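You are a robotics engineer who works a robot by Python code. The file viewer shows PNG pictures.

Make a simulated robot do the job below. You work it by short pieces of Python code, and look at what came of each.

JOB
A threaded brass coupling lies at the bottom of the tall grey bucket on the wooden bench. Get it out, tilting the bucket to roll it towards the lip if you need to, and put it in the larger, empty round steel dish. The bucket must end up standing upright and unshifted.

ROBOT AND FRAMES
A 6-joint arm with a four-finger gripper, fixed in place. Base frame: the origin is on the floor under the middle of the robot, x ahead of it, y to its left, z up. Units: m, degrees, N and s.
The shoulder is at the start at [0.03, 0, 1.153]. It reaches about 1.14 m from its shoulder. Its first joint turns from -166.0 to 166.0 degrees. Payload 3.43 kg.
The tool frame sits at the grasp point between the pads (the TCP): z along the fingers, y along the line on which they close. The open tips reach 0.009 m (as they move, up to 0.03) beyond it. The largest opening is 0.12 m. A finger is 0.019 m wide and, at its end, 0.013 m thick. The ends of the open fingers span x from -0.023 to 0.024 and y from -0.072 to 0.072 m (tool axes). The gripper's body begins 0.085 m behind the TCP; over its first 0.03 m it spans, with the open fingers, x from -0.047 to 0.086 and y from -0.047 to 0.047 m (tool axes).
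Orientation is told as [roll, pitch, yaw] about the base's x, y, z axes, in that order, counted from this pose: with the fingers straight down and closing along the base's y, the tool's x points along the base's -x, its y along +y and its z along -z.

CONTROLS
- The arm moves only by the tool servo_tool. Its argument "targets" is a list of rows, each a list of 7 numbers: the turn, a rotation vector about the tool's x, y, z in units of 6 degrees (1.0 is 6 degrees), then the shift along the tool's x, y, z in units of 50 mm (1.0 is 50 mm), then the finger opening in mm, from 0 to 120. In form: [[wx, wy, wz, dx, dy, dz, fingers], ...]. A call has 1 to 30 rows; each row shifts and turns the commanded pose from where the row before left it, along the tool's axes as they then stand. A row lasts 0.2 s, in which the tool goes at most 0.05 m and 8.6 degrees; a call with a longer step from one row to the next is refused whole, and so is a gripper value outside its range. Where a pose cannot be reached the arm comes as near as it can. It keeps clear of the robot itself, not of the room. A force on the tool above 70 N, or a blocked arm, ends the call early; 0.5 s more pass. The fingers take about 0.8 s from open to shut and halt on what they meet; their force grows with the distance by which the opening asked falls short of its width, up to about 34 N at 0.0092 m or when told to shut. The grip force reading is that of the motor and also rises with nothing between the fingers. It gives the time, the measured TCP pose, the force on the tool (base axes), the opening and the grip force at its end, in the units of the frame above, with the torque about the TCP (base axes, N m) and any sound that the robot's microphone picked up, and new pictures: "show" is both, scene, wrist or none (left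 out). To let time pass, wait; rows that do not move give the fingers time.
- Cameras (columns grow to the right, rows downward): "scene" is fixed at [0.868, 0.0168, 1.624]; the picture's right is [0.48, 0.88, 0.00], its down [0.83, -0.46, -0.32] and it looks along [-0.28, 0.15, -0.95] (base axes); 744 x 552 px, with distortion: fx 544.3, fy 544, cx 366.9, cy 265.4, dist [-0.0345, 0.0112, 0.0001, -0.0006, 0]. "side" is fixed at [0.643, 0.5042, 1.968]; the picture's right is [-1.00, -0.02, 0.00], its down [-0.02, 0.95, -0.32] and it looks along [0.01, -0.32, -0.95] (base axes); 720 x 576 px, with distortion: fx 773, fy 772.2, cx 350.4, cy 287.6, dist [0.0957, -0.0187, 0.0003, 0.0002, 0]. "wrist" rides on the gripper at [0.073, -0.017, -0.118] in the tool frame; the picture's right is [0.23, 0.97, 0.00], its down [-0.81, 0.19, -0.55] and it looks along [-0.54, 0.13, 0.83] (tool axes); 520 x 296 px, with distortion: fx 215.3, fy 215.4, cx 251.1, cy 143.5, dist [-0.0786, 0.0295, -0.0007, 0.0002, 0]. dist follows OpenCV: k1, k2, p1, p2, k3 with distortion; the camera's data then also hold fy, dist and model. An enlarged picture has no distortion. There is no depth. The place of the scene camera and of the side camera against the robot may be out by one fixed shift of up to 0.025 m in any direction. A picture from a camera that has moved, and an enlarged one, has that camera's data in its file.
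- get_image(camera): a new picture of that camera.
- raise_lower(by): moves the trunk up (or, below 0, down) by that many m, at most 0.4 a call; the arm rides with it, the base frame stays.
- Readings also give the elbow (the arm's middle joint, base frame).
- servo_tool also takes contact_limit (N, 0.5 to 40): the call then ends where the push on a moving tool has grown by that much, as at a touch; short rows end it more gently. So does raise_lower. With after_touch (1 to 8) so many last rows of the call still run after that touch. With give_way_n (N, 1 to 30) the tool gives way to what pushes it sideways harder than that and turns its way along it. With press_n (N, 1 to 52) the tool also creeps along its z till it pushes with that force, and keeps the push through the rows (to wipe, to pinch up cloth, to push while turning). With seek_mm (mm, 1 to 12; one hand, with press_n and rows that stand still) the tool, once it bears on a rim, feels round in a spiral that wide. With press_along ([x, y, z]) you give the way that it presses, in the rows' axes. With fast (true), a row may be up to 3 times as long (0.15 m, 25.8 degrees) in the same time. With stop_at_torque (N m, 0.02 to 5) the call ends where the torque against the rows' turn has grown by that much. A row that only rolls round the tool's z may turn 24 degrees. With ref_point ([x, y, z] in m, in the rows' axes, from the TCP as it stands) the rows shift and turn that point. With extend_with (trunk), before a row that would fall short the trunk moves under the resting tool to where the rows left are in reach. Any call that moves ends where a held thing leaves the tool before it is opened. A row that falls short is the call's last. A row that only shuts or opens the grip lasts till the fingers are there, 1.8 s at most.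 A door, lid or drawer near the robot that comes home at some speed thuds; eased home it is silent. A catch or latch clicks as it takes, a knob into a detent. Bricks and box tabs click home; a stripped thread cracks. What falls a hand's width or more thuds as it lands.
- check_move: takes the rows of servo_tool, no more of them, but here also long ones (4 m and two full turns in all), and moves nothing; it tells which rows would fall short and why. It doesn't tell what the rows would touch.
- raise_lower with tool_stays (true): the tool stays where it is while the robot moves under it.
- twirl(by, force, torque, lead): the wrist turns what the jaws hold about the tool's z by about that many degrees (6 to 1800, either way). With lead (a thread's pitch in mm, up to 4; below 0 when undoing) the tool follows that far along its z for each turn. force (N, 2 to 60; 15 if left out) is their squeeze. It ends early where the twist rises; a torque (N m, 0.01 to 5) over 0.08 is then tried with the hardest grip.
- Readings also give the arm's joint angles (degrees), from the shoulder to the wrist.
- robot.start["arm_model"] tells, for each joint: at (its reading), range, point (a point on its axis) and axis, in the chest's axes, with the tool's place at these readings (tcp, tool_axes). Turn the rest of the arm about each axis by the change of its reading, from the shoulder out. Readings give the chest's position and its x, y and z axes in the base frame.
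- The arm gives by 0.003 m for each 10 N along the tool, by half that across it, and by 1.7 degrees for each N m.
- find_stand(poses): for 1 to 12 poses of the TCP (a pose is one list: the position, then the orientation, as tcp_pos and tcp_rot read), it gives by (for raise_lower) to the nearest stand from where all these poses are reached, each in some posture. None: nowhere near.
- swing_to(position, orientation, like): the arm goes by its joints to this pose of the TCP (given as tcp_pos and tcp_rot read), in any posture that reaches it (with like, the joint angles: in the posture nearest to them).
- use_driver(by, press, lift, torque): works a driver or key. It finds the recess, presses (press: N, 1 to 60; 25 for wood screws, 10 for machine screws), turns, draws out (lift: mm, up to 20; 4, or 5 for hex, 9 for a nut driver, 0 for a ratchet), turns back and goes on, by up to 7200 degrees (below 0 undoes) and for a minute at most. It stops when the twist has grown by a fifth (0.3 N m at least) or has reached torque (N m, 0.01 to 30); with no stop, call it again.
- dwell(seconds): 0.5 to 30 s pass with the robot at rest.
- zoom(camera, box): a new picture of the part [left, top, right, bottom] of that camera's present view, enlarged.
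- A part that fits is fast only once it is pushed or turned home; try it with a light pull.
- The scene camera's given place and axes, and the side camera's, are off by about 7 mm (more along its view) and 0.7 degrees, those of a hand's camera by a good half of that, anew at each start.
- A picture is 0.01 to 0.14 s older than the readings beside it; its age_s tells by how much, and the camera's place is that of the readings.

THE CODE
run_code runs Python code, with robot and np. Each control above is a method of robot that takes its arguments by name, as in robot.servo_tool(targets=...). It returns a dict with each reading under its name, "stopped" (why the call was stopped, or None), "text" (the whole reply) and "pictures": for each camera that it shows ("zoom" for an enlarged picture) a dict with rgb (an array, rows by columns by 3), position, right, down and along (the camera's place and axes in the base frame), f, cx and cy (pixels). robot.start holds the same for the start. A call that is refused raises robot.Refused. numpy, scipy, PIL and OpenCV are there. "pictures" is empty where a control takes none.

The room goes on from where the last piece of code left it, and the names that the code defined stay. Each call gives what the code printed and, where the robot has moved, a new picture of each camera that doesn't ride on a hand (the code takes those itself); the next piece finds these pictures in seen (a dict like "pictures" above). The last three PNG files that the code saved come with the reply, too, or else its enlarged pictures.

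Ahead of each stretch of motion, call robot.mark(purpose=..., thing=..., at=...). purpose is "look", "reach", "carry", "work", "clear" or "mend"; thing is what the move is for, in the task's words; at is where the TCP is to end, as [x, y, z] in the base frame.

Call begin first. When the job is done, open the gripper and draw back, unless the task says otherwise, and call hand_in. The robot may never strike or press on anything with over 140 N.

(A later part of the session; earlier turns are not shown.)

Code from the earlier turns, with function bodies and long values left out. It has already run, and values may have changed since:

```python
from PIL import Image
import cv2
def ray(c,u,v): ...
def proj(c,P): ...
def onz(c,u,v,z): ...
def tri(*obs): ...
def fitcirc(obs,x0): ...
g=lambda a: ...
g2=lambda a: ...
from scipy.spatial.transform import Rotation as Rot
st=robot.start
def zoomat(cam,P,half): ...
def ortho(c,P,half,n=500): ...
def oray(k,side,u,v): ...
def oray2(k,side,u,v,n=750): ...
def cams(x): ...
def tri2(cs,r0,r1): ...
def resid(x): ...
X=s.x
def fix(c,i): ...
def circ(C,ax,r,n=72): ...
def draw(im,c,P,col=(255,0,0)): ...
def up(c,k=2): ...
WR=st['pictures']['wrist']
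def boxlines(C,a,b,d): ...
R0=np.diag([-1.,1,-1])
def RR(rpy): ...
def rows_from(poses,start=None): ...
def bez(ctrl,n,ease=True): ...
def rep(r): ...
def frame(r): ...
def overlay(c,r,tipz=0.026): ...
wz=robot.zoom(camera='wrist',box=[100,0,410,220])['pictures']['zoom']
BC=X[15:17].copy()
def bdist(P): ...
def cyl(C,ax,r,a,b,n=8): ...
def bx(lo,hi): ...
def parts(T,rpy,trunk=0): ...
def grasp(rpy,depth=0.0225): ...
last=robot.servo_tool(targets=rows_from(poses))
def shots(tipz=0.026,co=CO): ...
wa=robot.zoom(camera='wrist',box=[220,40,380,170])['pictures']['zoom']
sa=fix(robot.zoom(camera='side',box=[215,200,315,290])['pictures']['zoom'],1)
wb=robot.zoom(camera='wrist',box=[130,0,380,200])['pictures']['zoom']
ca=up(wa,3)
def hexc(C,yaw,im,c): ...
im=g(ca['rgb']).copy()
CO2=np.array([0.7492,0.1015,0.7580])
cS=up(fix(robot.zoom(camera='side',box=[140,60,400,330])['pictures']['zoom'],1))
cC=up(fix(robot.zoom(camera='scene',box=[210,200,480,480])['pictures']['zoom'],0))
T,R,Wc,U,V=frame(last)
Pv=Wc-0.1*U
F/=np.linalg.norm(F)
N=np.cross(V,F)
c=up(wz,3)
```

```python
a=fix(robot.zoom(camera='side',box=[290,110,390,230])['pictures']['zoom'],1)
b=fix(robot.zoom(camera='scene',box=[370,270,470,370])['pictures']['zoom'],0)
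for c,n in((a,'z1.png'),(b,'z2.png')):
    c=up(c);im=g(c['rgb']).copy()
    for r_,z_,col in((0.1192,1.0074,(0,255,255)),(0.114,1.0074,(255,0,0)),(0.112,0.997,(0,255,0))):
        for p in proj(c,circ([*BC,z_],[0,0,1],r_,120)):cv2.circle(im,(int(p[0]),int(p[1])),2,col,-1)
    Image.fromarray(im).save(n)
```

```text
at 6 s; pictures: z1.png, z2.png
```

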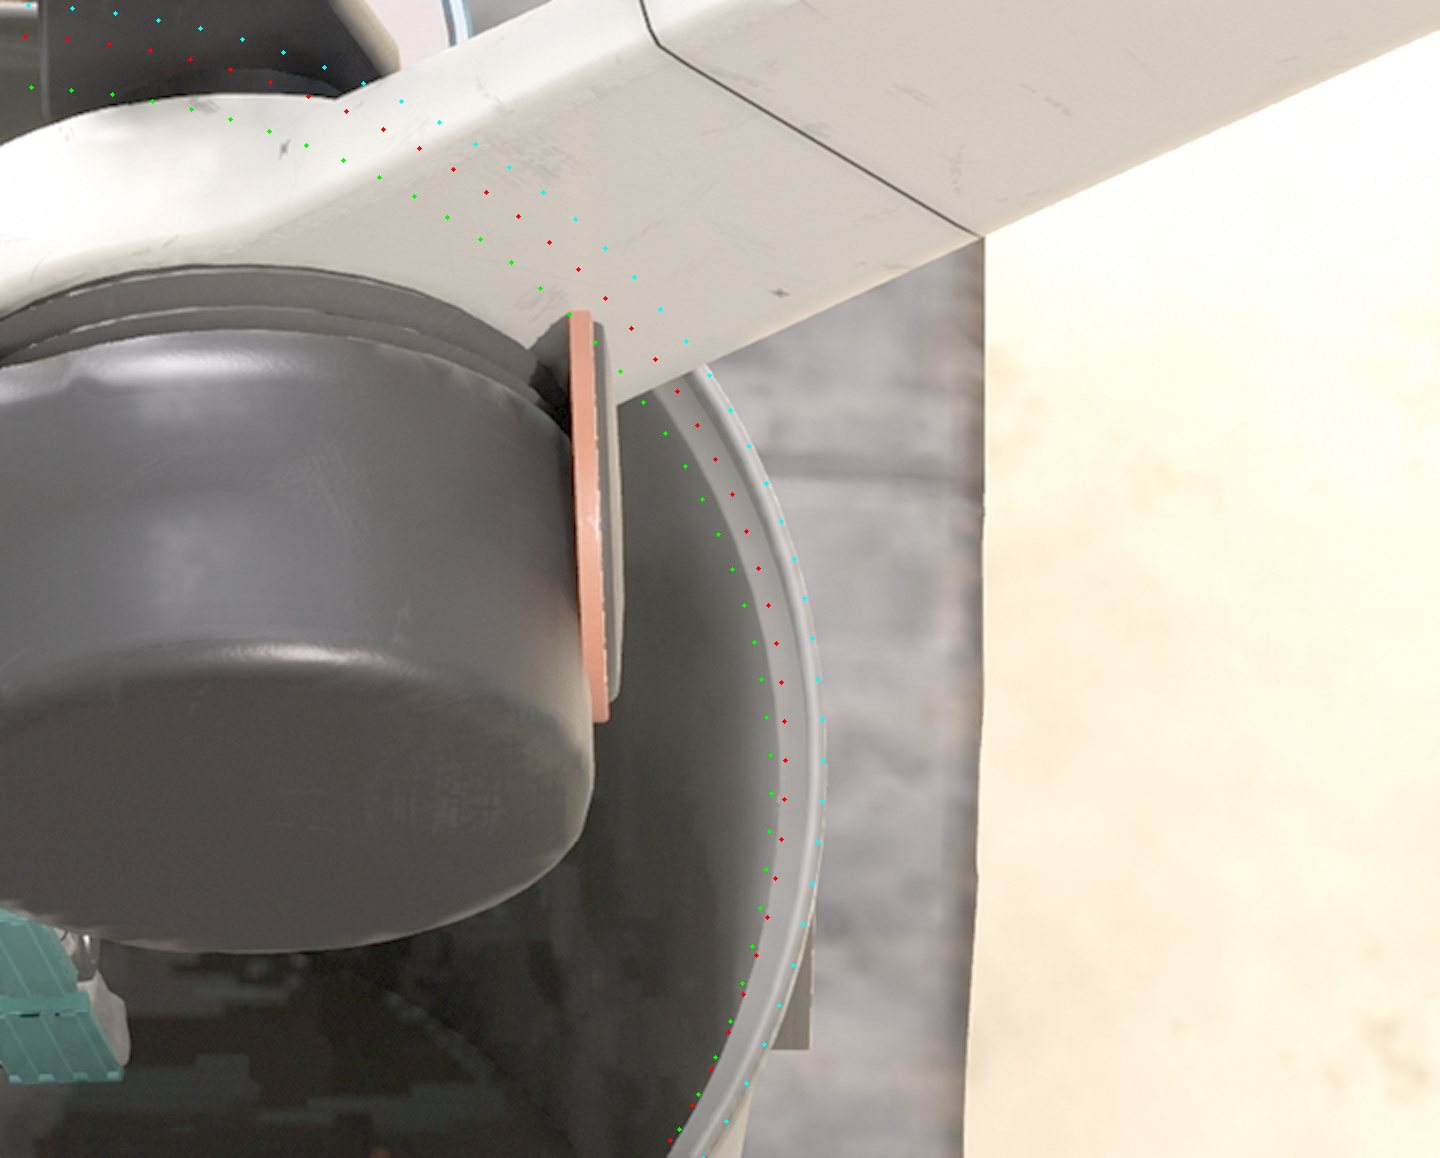

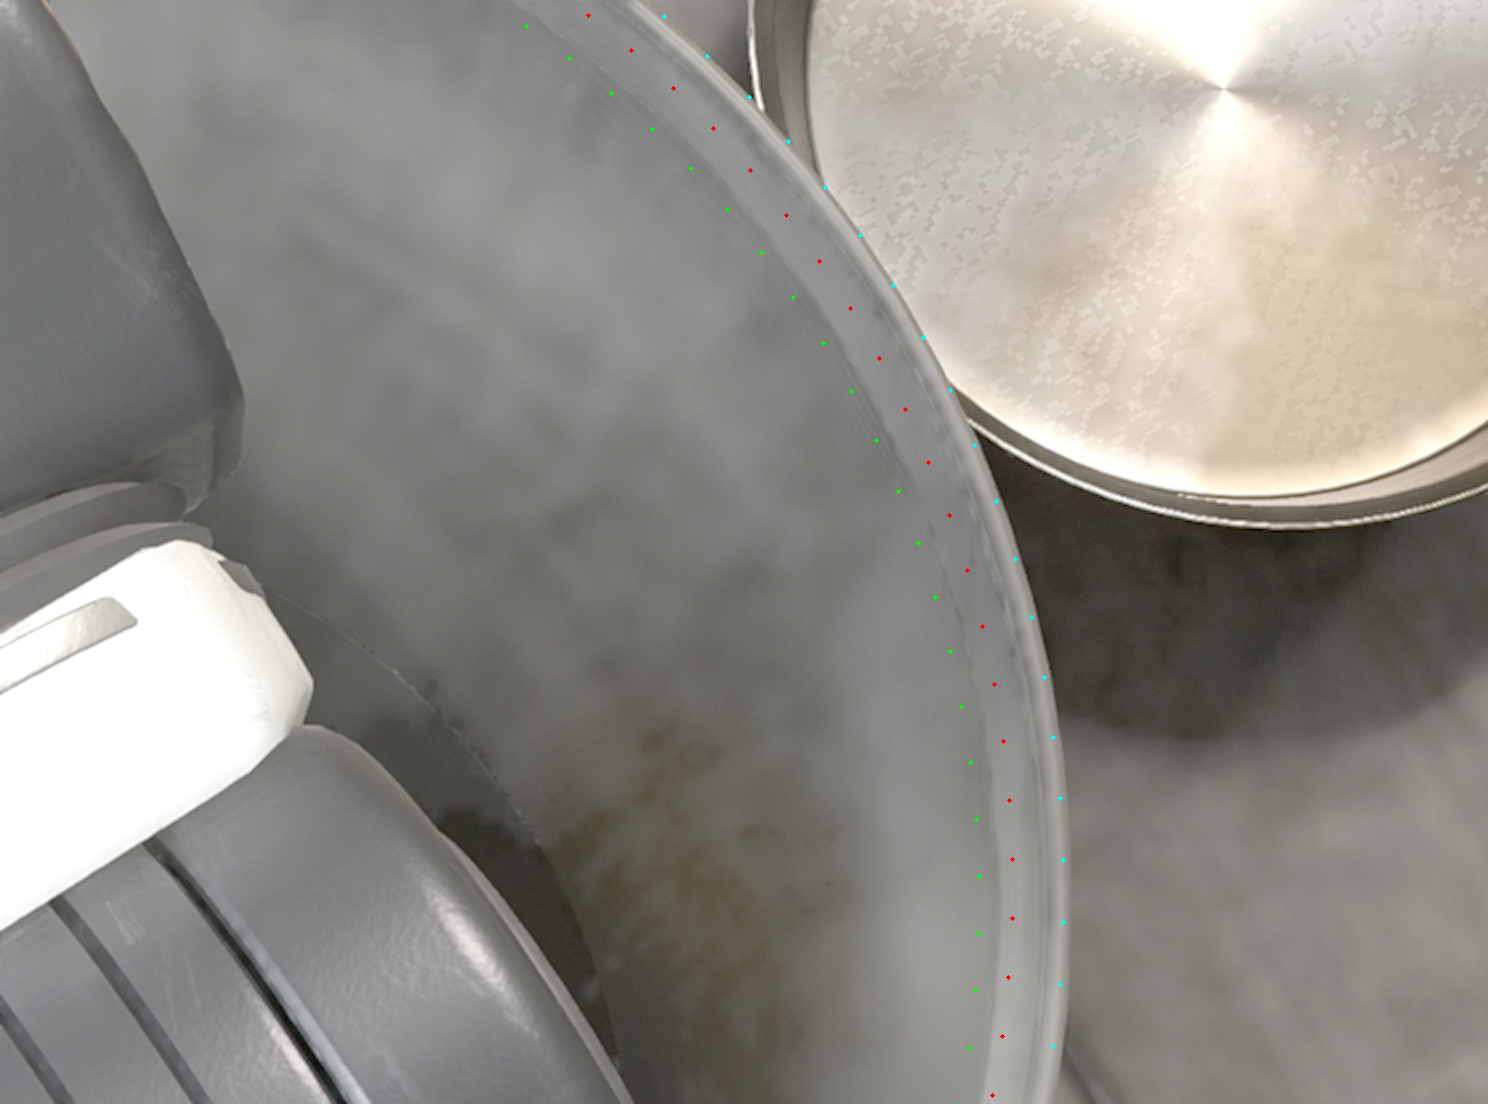

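```python
BC=np.array([0.748,0.0495]);ZT=1.010;ZF=0.7435
def bdist(P):
    r=np.linalg.norm(P[:,:2]-BC,axis=1);z=P[:,2]
    rin=0.094+(0.1125-0.094)*np.clip((z-ZF)/(ZT-ZF),0,1)
    dr=np.maximum(rin-r,r-0.12)
    return np.where(z<=ZT,np.maximum(rin-r,z-ZT),np.hypot(np.maximum(dr,0),z-ZT))
Rs=RR(st['tcp_rot']);cr,cd,cal=[Rs.T@WR[k] for k in('right','down','along')]
CAMB=np.array([0.073,-0.017,-0.118])+bx([-.014,-.014,-.024],[.014,.014,0])@np.array([cr,cd,cal])
def tipz(f): return np.interp(f,[0,25,40,72,120],[0.029,0.030,0.030,0.026,0.009])
def parts(T,R,f,trunk=0):
    Wc=T-0.243*R[:,2];S=np.array([0.033,0,1.153+trunk])
    U=Wc-S;U[2]=0;U/=np.linalg.norm(U);V=np.cross([0,0,1],U);Pv=Wc-0.1*U
    d=np.linalg.norm(Pv-S);el=np.arccos((.386**2+d*d-.416**2)/(2*.386*d))+np.arcsin((S[2]-Pv[2])/d)
    F=-U*np.cos(el)+np.array([0,0,np.sin(el)]);h=f/2000
    return dict(w=cyl(Wc,V,.035,-.036,.036,3),piv=cyl(Pv,V,.044,-.037,.044,3),cap=cyl(Wc,U,.027,-.15,-.14,2),
      fore=np.vstack([cyl(Pv+t*F,V,.036,-.036,-.014,2) for t in np.linspace(0,.1,11)]),crank=cyl(Pv,V,.024,-.063,-.037,2),
      neck=cyl(Wc,R[:,2],.034,0.03,.1,3),body=T+np.vstack([bx([-.029,-.047,-.15],[.029,.047,-.085]),bx([-.047,-.015,-.127],[-.03,.015,-.095])])@R.T,
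      cam=T+CAMB@R.T,fing=T+np.vstack([bx([-.026,-h-.022,-.045],[.026,h+.022,tipz(f)-.022]),bx([-.0235,-h-.012,0],[.0235,h+.012,tipz(f)])])@R.T)
def Rfrom(zax,yaw):
    z=np.array(zax,float);z/=np.linalg.norm(z)
    ax=np.array([-np.cos(np.radians(yaw)),-np.sin(np.radians(yaw)),0])
    y=np.cross(z,ax);y/=np.linalg.norm(y);return np.stack([np.cross(y,z),y,z],1)
def cand(wx,wy,dy=0,yaw=90,f=40,gap=0.002):
    G=CO2+[0,dy,0];d=np.array([G[0]-wx,G[1]-wy,0]);d[2]=-np.sqrt(.269**2-d@d);R=Rfrom(d,yaw)
    T=G-R[:,2]*0.03;low=parts(T,R,f)['fing'][:,2].min();s=(low-ZF-gap)/-R[2,2];T=T+R[:,2]*s
    return T,R,s
for wx in(0.790,0.795,0.80,0.805):
  for wy in(0.05,0.06,0.07,0.08):
    T,R,s=cand(wx,wy,-0.002);pp=parts(T,R,40)
    print(wx,wy,T,'past axis',round(s*1000,1),{k:round(bdist(v).min()*1000) for k,v in pp.items()})
```

```text
0.79 0.05 [0.7532 0.0946 0.7838] past axis 3.4 {'w': 27, 'piv': 4, 'cap': 1, 'fore': 5, 'crank': 9, 'neck': 39, 'body': 15, 'cam': 12, 'fing': 10}
0.79 0.06 [0.7531 0.0957 0.7831] past axis 4.3 {'w': 25, 'piv': 0, 'cap': 1, 'fore': 8, 'crank': 15, 'neck': 36, 'body': 12, 'cam': 16, 'fing': 10}
0.79 0.07 [0.753  0.0968 0.7824] past axis 5.2 {'w': 19, 'piv': -3, 'cap': -1, 'fore': 11, 'crank': 21, 'neck': 31, 'body': 9, 'cam': 20, 'fing': 9}
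0.79 0.08 [0.7528 0.0978 0.7816] past axis 6.0 {'w': 13, 'piv': -6, 'cap': -3, 'fore': 12, 'crank': 26, 'neck': 26, 'body': 6, 'cam': 24, 'fing': 8}
0.795 0.05 [0.7538 0.0945 0.7843] past axis 2.8 {'w': 23, 'piv': 8, 'cap': 6, 'fore': 8, 'crank': 12, 'neck': 35, 'body': 13, 'cam': 10, 'fing': 10}
0.795 0.06 [0.7537 0.0956 0.7836] past axis 3.7 {'w': 20, 'piv': 5, 'cap': 5, 'fore': 11, 'crank': 19, 'neck': 33, 'body': 11, 'cam': 14, 'fing': 10}
0.795 0.07 [0.7535 0.0967 0.7829] past axis 4.6 {'w': 15, 'piv': 1, 'cap': 3, 'fore': 14, 'crank': 25, 'neck': 29, 'body': 8, 'cam': 18, 'fing': 9}
0.795 0.08 [0.7534 0.0977 0.7821] past axis 5.5 {'w': 9, 'piv': -3, 'cap': 0, 'fore': 15, 'crank': 30, 'neck': 24, 'body': 4, 'cam': 22, 'fing': 8}
0.8 0.05 [0.7545 0.0944 0.7848] past axis 2.2 {'w': 18, 'piv': 13, 'cap': 11, 'fore': 11, 'crank': 16, 'neck': 30, 'body': 12, 'cam': 8, 'fing': 10}
0.8 0.06 [0.7543 0.0955 0.7841] past axis 3.1 {'w': 16, 'piv': 10, 'cap': 10, 'fore': 14, 'crank': 22, 'neck': 28, 'body': 9, 'cam': 12, 'fing': 9}
0.8 0.07 [0.7541 0.0966 0.7834] past axis 4.0 {'w': 11, 'piv': 5, 'cap': 8, 'fore': 16, 'crank': 29, 'neck': 25, 'body': 6, 'cam': 16, 'fing': 9}
0.8 0.08 [0.7539 0.0977 0.7826] past axis 4.9 {'w': 5, 'piv': 1, 'cap': 5, 'fore': 18, 'crank': 34, 'neck': 21, 'body': 2, 'cam': 19, 'fing': 8}
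0.805 0.05 [0.7551 0.0943 0.7853] past axis 1.6 {'w': 13, 'piv': 17, 'cap': 15, 'fore': 13, 'crank': 19, 'neck': 26, 'body': 10, 'cam': 6, 'fing': 10}
0.805 0.06 [0.7549 0.0955 0.7846] past axis 2.5 {'w': 12, 'piv': 14, 'cap': 15, 'fore': 16, 'crank': 26, 'neck': 24, 'body': 7, 'cam': 10, 'fing': 9}
0.805 0.07 [0.7547 0.0966 0.7839] past axis 3.4 {'w': 7, 'piv': 10, 'cap': 13, 'fore': 19, 'crank': 32, 'neck': 21, 'body': 3, 'cam': 14, 'fing': 8}
0.805 0.08 [0.7545 0.0976 0.7831] past axis 4.3 {'w': 2, 'piv': 5, 'cap': 9, 'fore': 21, 'crank': 38, 'neck': 17, 'body': -1, 'cam': 17, 'fing': 8}
at 6 s; pictures: none, as the robot has not moved
```

```python
from scipy.spatial.transform import Slerp
def rpy_of(R): return Rot.from_matrix(R@R0.T).as_euler('xyz',degrees=True)
TG,RG,sg=cand(0.798,0.060,-0.002,f=42);print(TG,rpy_of(RG),sg)
Ta=np.array(last['tcp_pos']);Ra=RR(last['tcp_rot']);Tp=TG+[0,0,0.036]
P,s_=bez([Ta,(Ta+Tp)/2+[0,0.002,0.006],Tp],14)
poses=[]
for p,a in zip(P,s_):
    R=Rfrom(Ra[:,2]*(1-a)+RG[:,2]*a,90*a);f=72-30*min(1,a*1.6)
    poses.append((p,rpy_of(R),f));pp=parts(p,R,f)
    print(p,rpy_of(R).round(1),round(pp['fing'][:,2].min(),3),{k:round(bdist(v).min()*1000) for k,v in pp.items()})
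rows2=rows_from(poses);print(np.linalg.norm(np.array(rows2)[:,:3],axis=1)*6)
ck=robot.check_move(targets=rows2+rows_from([(TG,rpy_of(RG),42)],start=(Tp,rpy_of(RG))))['text'];print(ck)
ok=min(bdist(v).min() for p,r,f in poses for v in parts(p,RR(r),f).values())
if ok>0.008 and ck.startswith('every'):
    robot.mark(purpose='reach',thing='threaded brass coupling',at=[float(x) for x in TG])
    last=robot.servo_tool(targets=rows2);rep(last);W3=shots(0.03,CO2)
```

```text
[0.754  0.0956 0.7839] [10.6811 -8.2996 88.4405] 0.0033923497282081355
[0.7702 0.0511 0.8343] [-0.1  8.5  2. ] 0.805 {'w': 45, 'piv': 43, 'cap': 43, 'fore': 53, 'crank': 53, 'neck': 30, 'body': 20, 'cam': 48, 'fing': 23}
[0.7694 0.0537 0.8341] [1.1 8.5 7. ] 0.804 {'w': 45, 'piv': 43, 'cap': 43, 'fore': 53, 'crank': 52, 'neck': 31, 'body': 20, 'cam': 46, 'fing': 25}
[0.768  0.0577 0.8337] [ 3.   8.2 14.9] 0.801 {'w': 44, 'piv': 41, 'cap': 42, 'fore': 52, 'crank': 52, 'neck': 31, 'body': 20, 'cam': 43, 'fing': 26}
[0.7666 0.0618 0.8331] [ 4.9  7.6 22.7] 0.799 {'w': 44, 'piv': 40, 'cap': 41, 'fore': 52, 'crank': 52, 'neck': 32, 'body': 21, 'cam': 40, 'fing': 26}
[0.7652 0.0658 0.8323] [ 6.7  6.7 30.5] 0.797 {'w': 43, 'piv': 39, 'cap': 40, 'fore': 51, 'crank': 51, 'neck': 32, 'body': 20, 'cam': 37, 'fing': 26}
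[0.7637 0.0698 0.8313] [ 8.2  5.4 38.1] 0.796 {'w': 42, 'piv': 37, 'cap': 38, 'fore': 50, 'crank': 50, 'neck': 33, 'body': 19, 'cam': 34, 'fing': 25}
[0.7623 0.0738 0.8301] [ 9.5  3.8 45.6] 0.794 {'w': 41, 'piv': 36, 'cap': 37, 'fore': 48, 'crank': 49, 'neck': 33, 'body': 18, 'cam': 32, 'fing': 25}
[0.7609 0.0776 0.8288] [10.5  2.1 53. ] 0.793 {'w': 40, 'piv': 34, 'cap': 35, 'fore': 47, 'crank': 47, 'neck': 33, 'body': 17, 'cam': 29, 'fing': 24}
[0.7595 0.0815 0.8273] [11.2  0.1 60.3] 0.792 {'w': 39, 'piv': 32, 'cap': 33, 'fore': 45, 'crank': 46, 'neck': 34, 'body': 16, 'cam': 26, 'fing': 22}
[0.7581 0.0852 0.8256] [11.6 -2.  67.5] 0.789 {'w': 38, 'piv': 30, 'cap': 30, 'fore': 43, 'crank': 44, 'neck': 34, 'body': 15, 'cam': 24, 'fing': 21}
[0.7567 0.0889 0.8238] [11.7 -4.2 74.7] 0.786 {'w': 36, 'piv': 28, 'cap': 28, 'fore': 41, 'crank': 42, 'neck': 34, 'body': 14, 'cam': 21, 'fing': 19}
[0.7553 0.0925 0.8218] [11.3 -6.4 81.9] 0.784 {'w': 35, 'piv': 25, 'cap': 26, 'fore': 39, 'crank': 40, 'neck': 34, 'body': 14, 'cam': 18, 'fing': 16}
[0.7544 0.0947 0.8204] [10.9 -7.7 86.5] 0.782 {'w': 34, 'piv': 24, 'cap': 24, 'fore': 38, 'crank': 39, 'neck': 34, 'body': 13, 'cam': 16, 'fing': 13}
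[0.754  0.0956 0.8199] [10.7 -8.3 88.4] 0.782 {'w': 34, 'piv': 23, 'cap': 23, 'fore': 37, 'crank': 38, 'neck': 34, 'body': 12, 'cam': 15, 'fing': 11}
[1.8539 4.9623 7.8751 7.8479 7.8011 7.7406 7.6742 7.6105 7.558  7.5243 7.5151 7.5342 4.7667 1.97  ]
every row is in reach
{'stopped': None, 'time_s': 9.6, 'tcp_pos': [0.755, 0.0972, 0.8198], 'tcp_rot': [11.0, -8.4, 88.6], 'contact_force': [-0.6, -0.2, 0.4], 'moment': [0.01, 0.04, 0.0], 'gripper_width': 0.0412, 'finger_force': 0.0, 'joint angles': [-4.5, 66.6, 0.0, 132.0, 9.5, 99.7, -84.1], 'elbow': [0.4106, 0.0324, 1.317], 'chest position': [0.0038, 0.0022, 1.1528]}
at 10 s; pictures: scene, side, z1.png, z2.png, w.png
```

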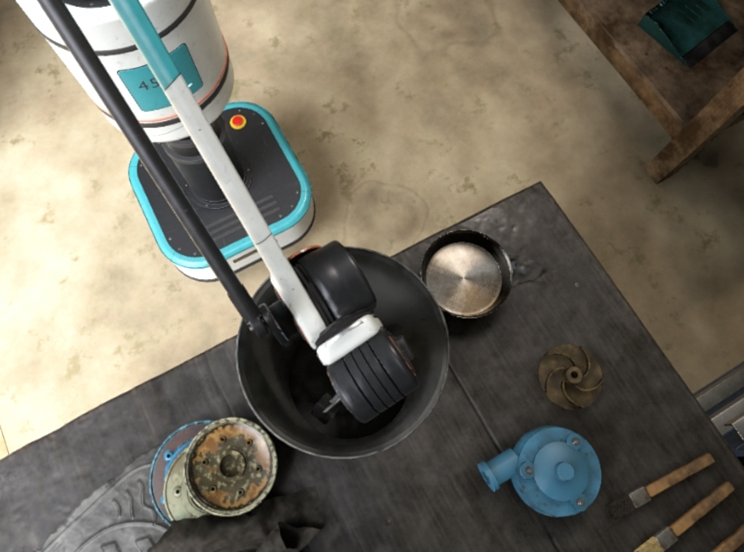

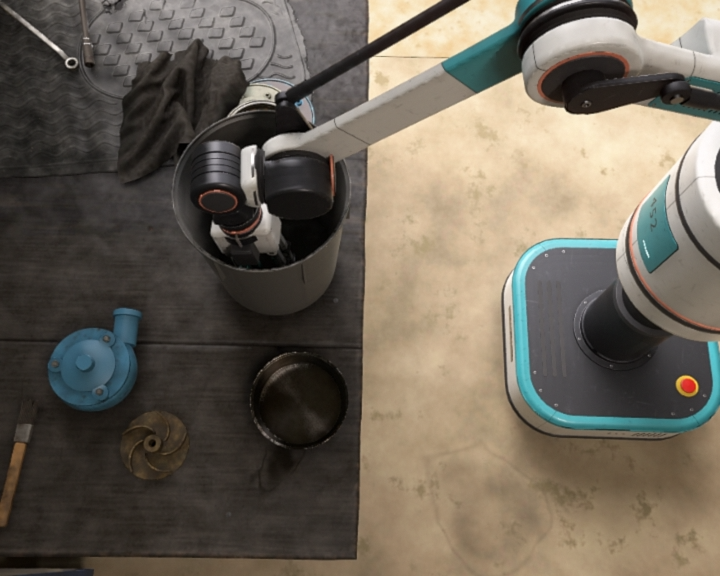

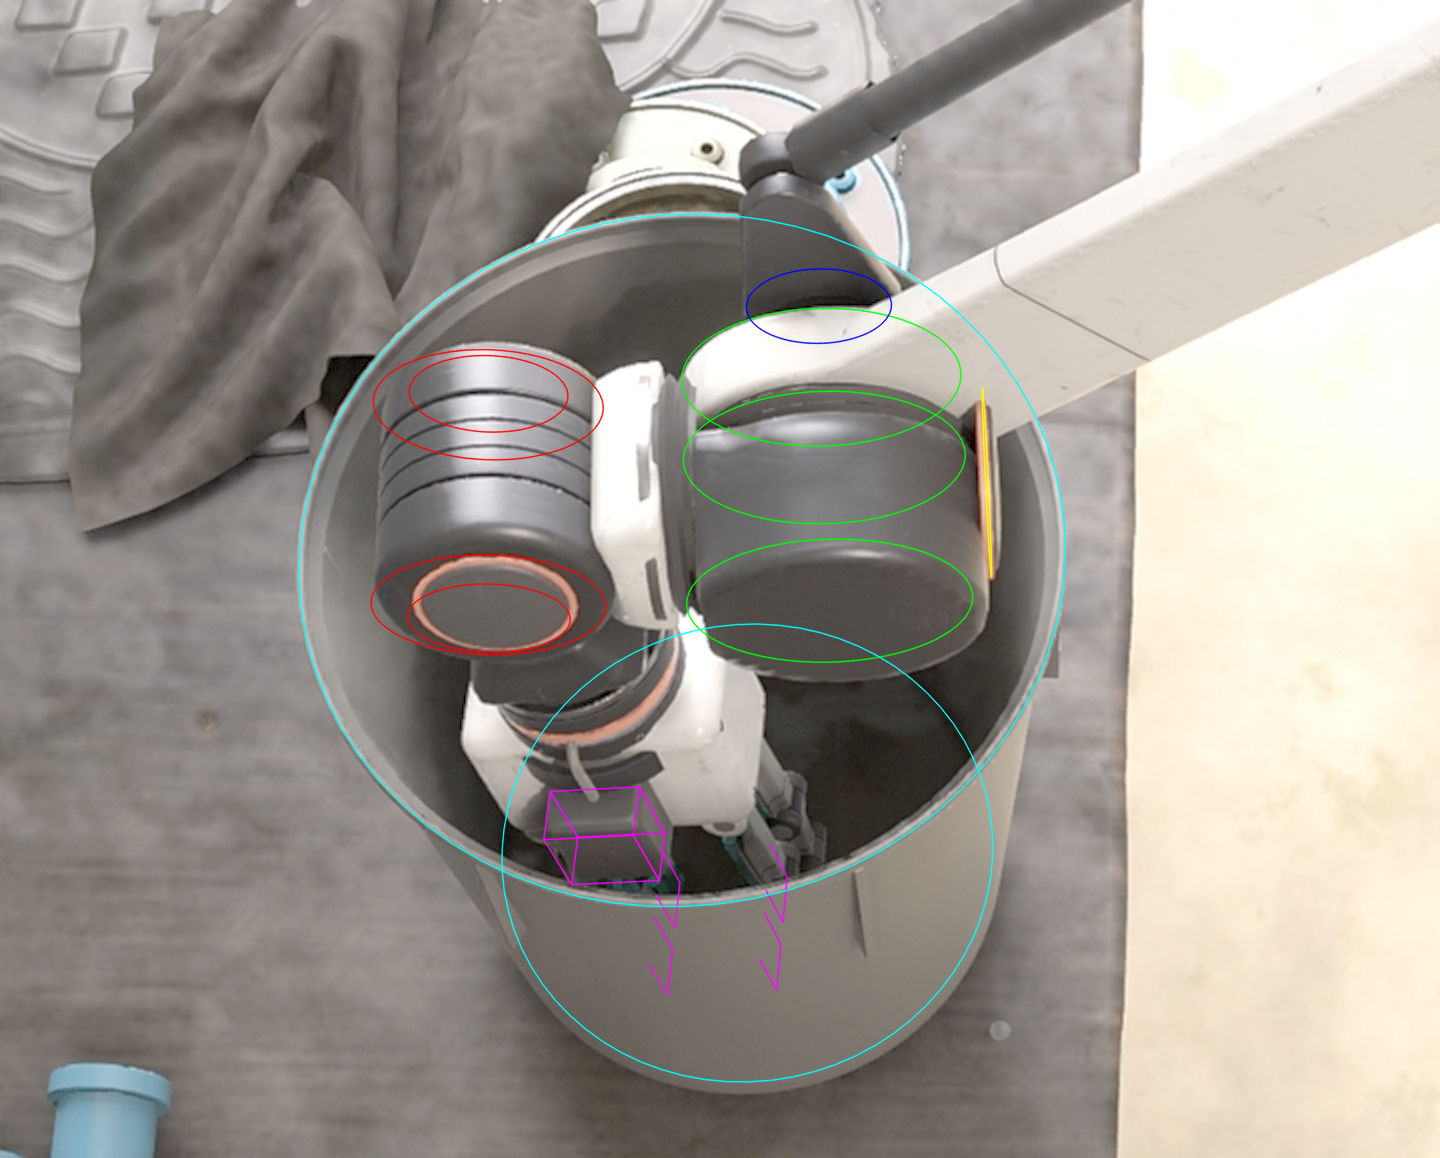

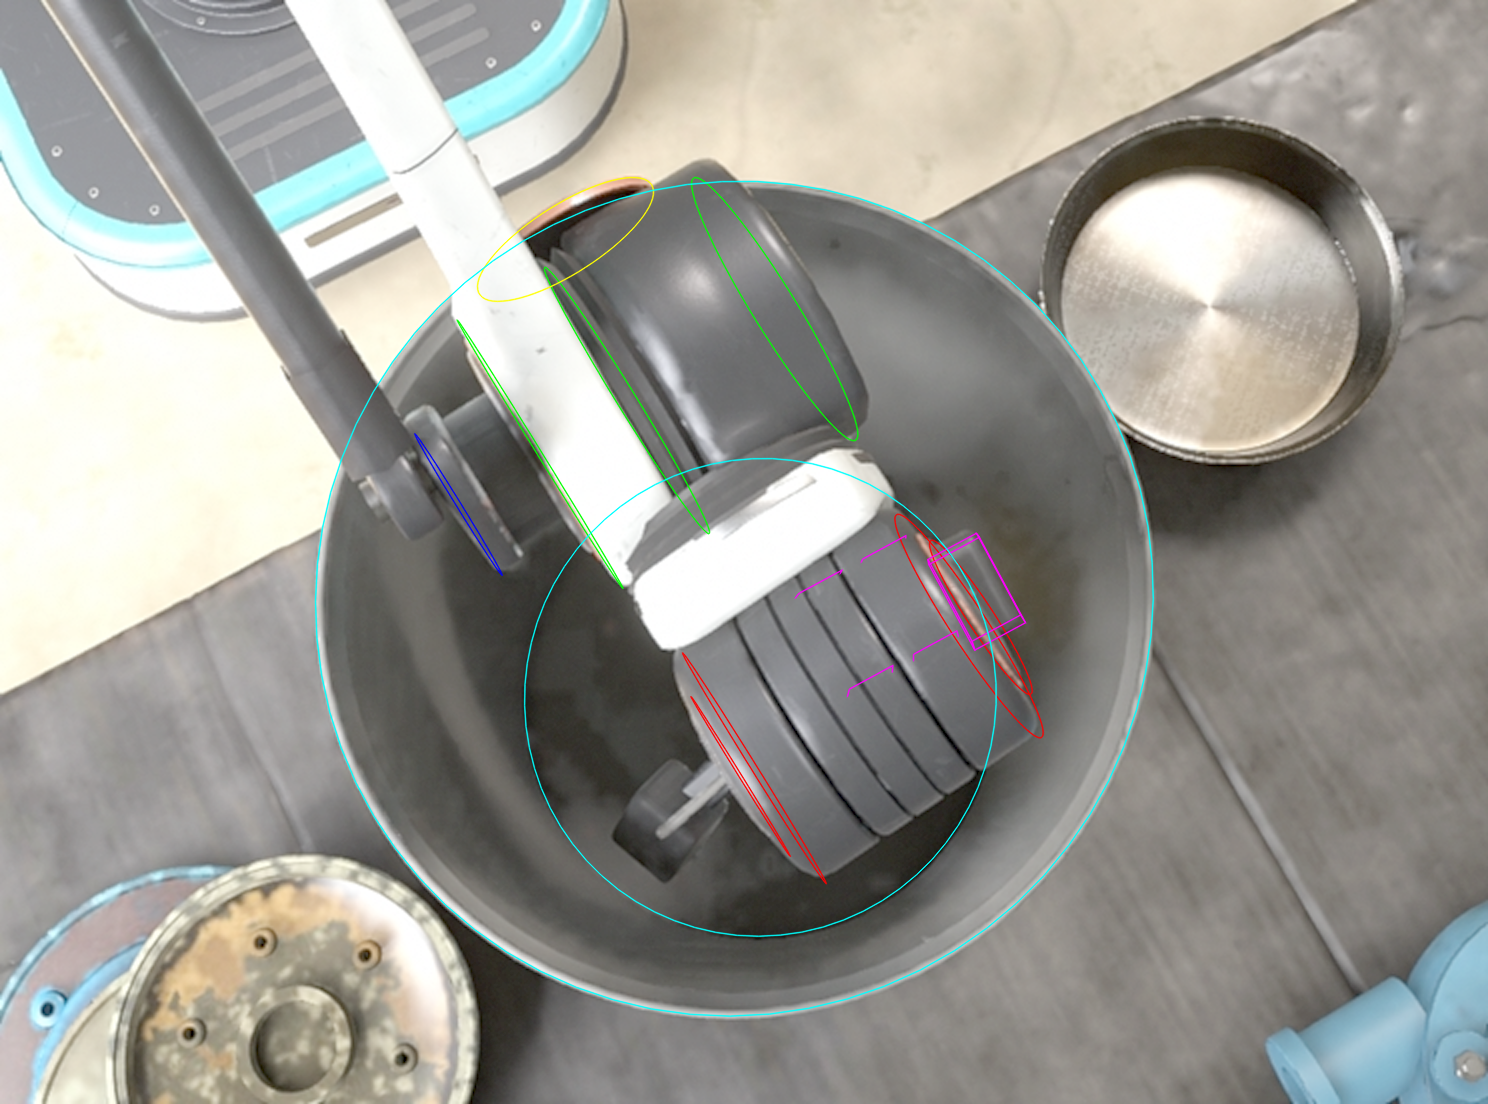

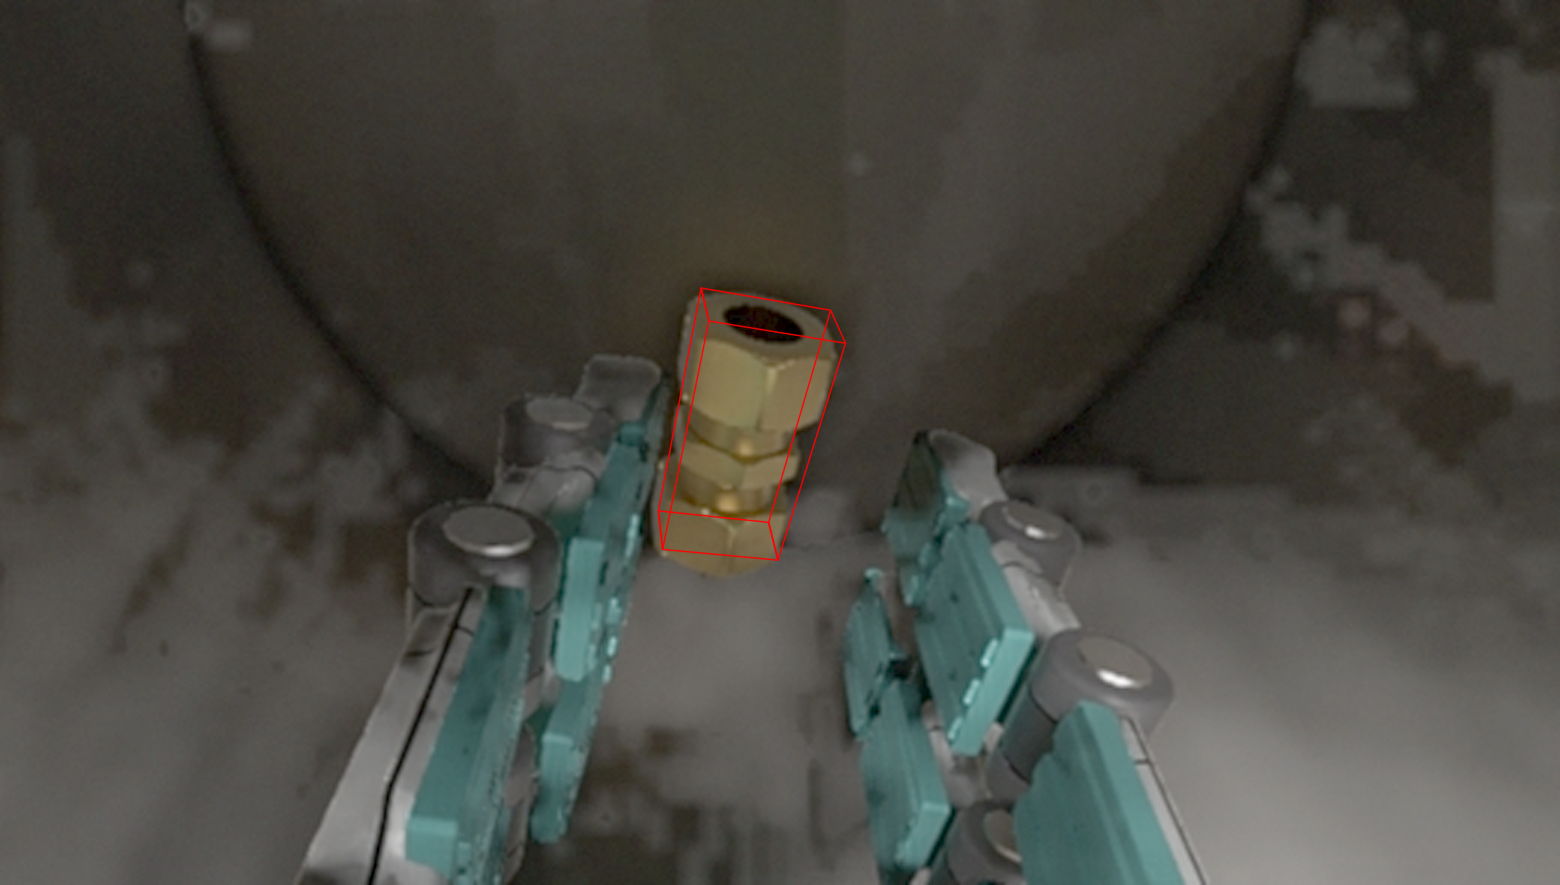

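```python
print(tri((ca,637,352),(W3,763,324)))
TG2=TG+[0.0012,0,-0.0005];RG2=Rot.from_euler('y',0.3,degrees=True).as_matrix()@RG
print({k:round(bdist(v).min()*1000) for k,v in parts(TG2,RG2,42).items()})
Ta=np.array(last['tcp_pos']);ra=np.array(last['tcp_rot']);rg=rpy_of(RG2)
poses=[]
for a in np.linspace(0,1,9)[1:]:
    b=min(1,2*a);p=Ta+(TG2-Ta)*np.array([b,b,a]);poses.append((p,ra+(rg-ra)*b,42))
last=robot.servo_tool(targets=rows_from(poses),contact_limit=3.0);rep(last);W4=shots(0.03,CO2)
```

```text
(array([0.75  , 0.0759, 0.7585]), [np.float64(0.0015343598170431548), np.float64(0.0015343598170431286)])
{'w': 16, 'piv': 10, 'cap': 11, 'fore': 14, 'crank': 23, 'neck': 28, 'body': 8, 'cam': 12, 'fing': 8}
{'stopped': None, 'time_s': 11.5, 'tcp_pos': [0.7543, 0.0929, 0.7841], 'tcp_rot': [11.0, -8.3, 88.5], 'contact_force': [0.3, -0.2, 0.0], 'moment': [0.0, 0.01, -0.01], 'gripper_width': 0.0412, 'finger_force': 0.1, 'joint angles': [-4.3, 70.4, 0.0, 134.2, 9.4, 99.8, -84.2], 'elbow': [0.4203, 0.031, 1.2908], 'chest position': [0.004, 0.0022, 1.1528]}
at 12 s; pictures: scene, side, z1.png, z2.png, w.png
```

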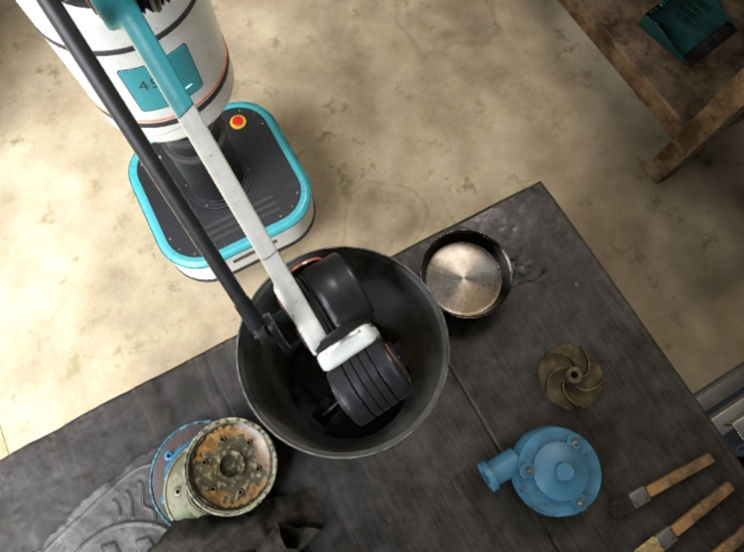

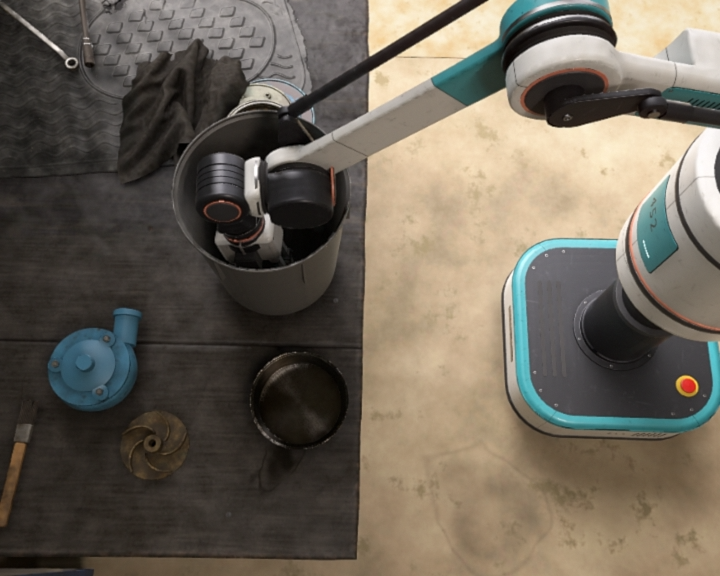

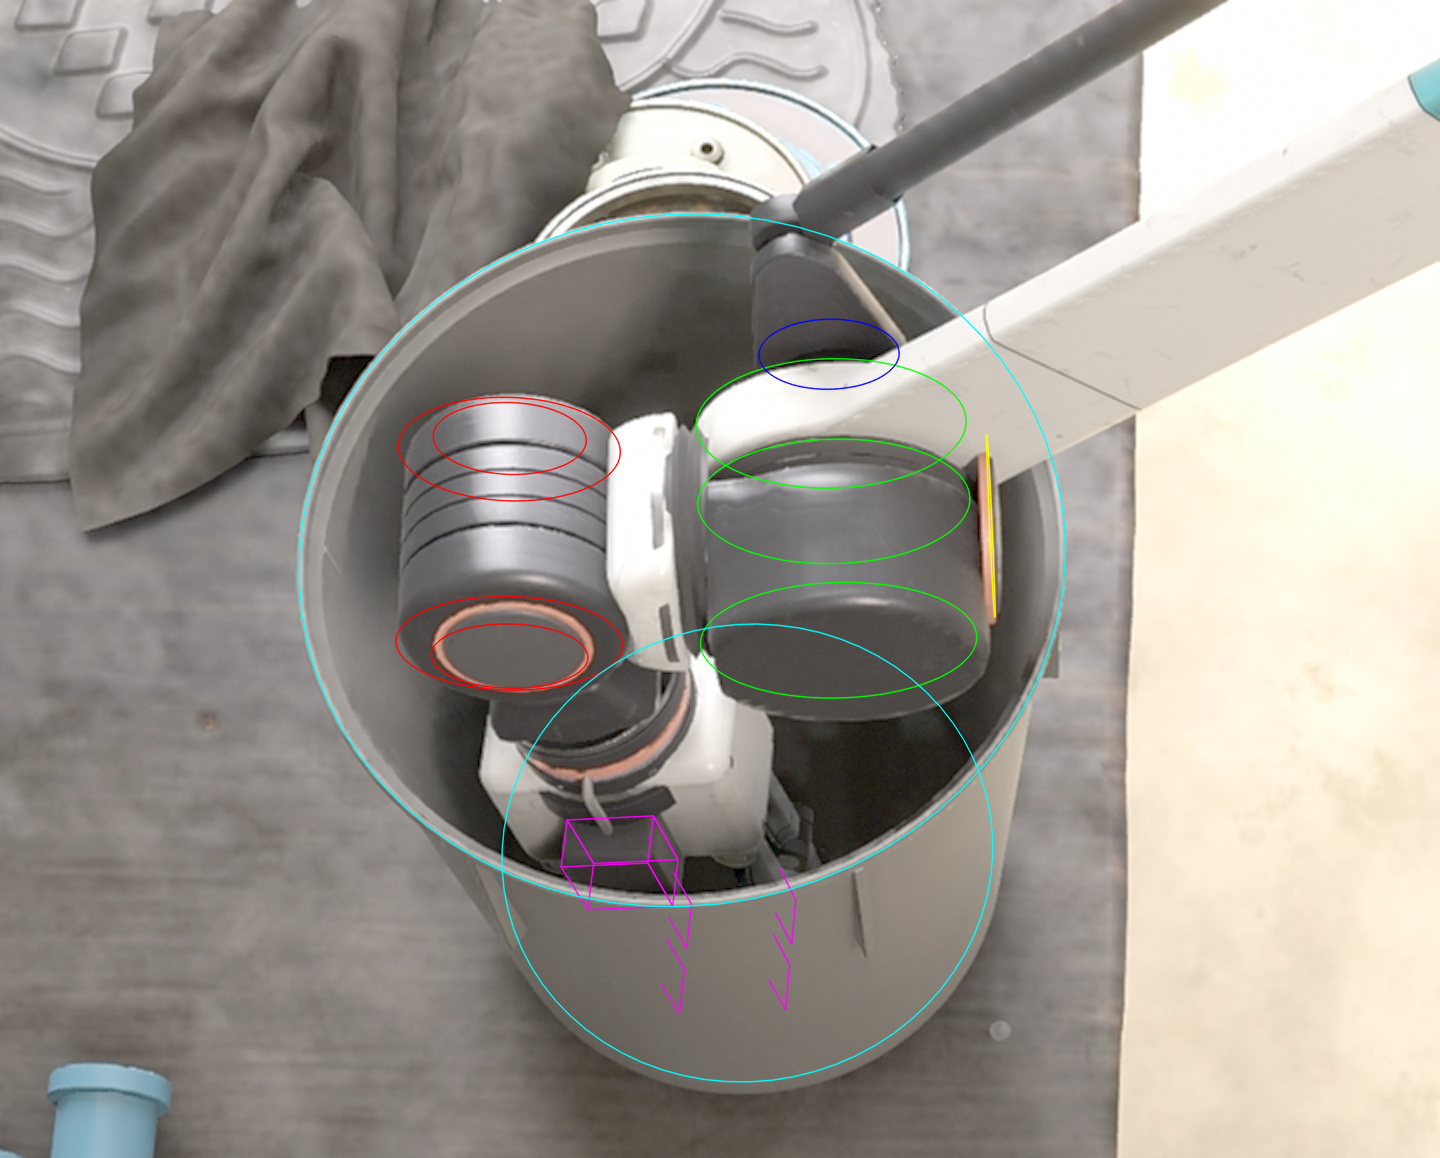

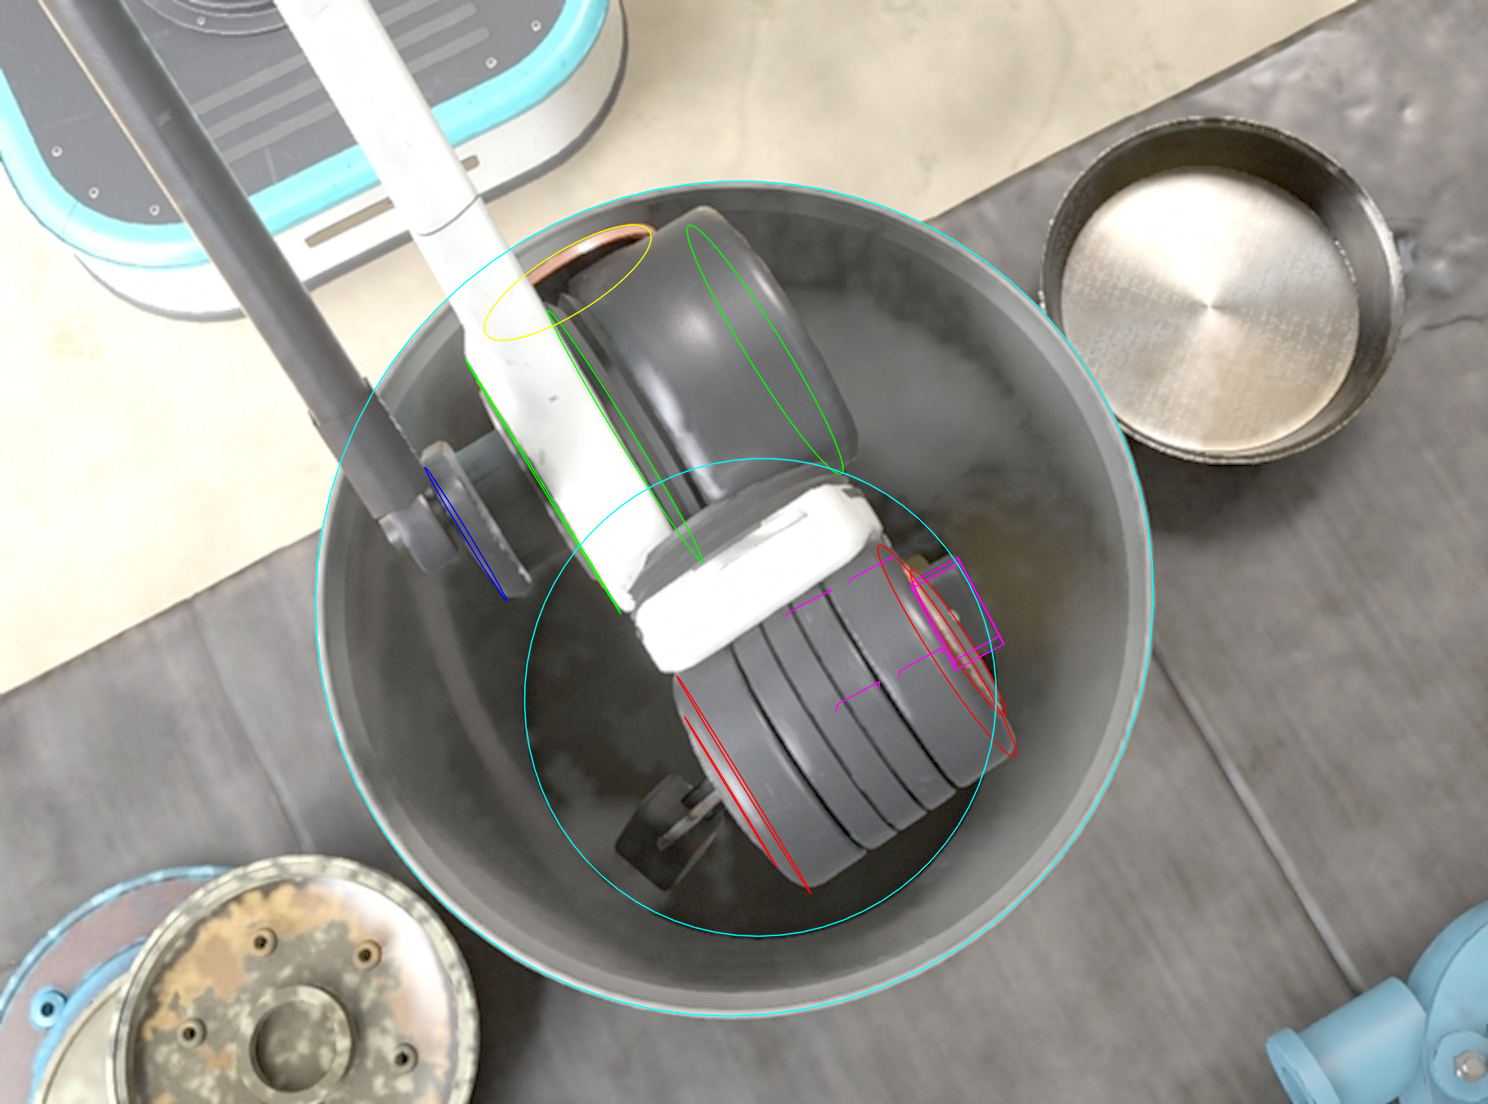

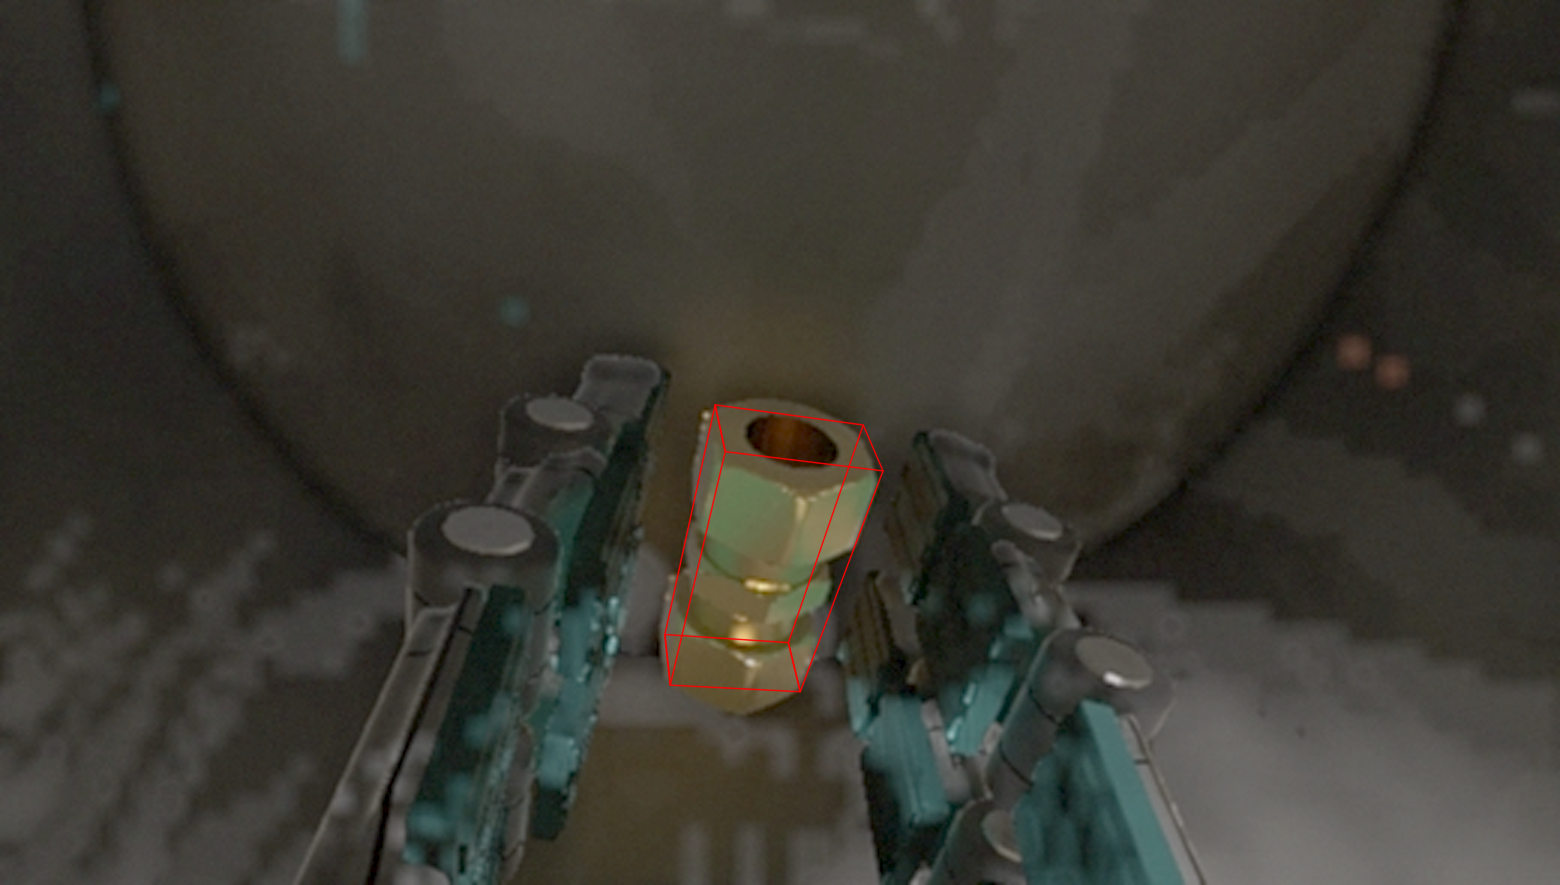

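```python
Ta=np.array(last['tcp_pos']);ra=np.array(last['tcp_rot'])
p=Ta+[0,0.002,-0.002]
last=robot.servo_tool(targets=rows_from([(p,ra,34),(p,ra,18),(p,ra,18)]));print(last['text'])
wz2=robot.zoom(camera='wrist',box=[130,0,380,200])['pictures']['zoom'];W5=up(wz2,3)
Image.fromarray(g(W5['rgb'])).save('w.png')
# dish
da=fix(robot.zoom(camera='scene',box=[410,220,525,330])['pictures']['zoom'],0)
db=fix(robot.zoom(camera='side',box=[235,335,365,465])['pictures']['zoom'],1)
Image.fromarray(g2(da['rgb'])).save('z1.png');Image.fromarray(g2(db['rgb'])).save('z2.png')
```

```text
time_s: 12.4
tcp_pos: [0.7527, 0.0938, 0.7843]
tcp_rot: [11.2, -8.2, 88.5]
contact_force: [-1.3, -0.8, 5.0]
mean force: [-1.54, -0.32, 5.22]
moment: [-0.06, 0.17, -0.01]
gripper_width: 0.0297
finger_force: 33.2
joint angles: [-4.4, 70.7, 0.0, 134.1, 9.4, 100.1, -84.0]
elbow: [0.4211, 0.029, 1.2929]
joints allow a turn about the tool's z of: [250.0, -80.0]
trunk travel left (down, up): [-0.14, 0.4]
chest position: [0.0037, 0.0015, 1.152]
chest axes: [[1.0, 0.0, -0.0037], [0.0, 1.0, -0.0009], [0.0037, 0.0009, 1.0]]
at 12 s; pictures: scene, side, w.png, z1.png, z2.png
```

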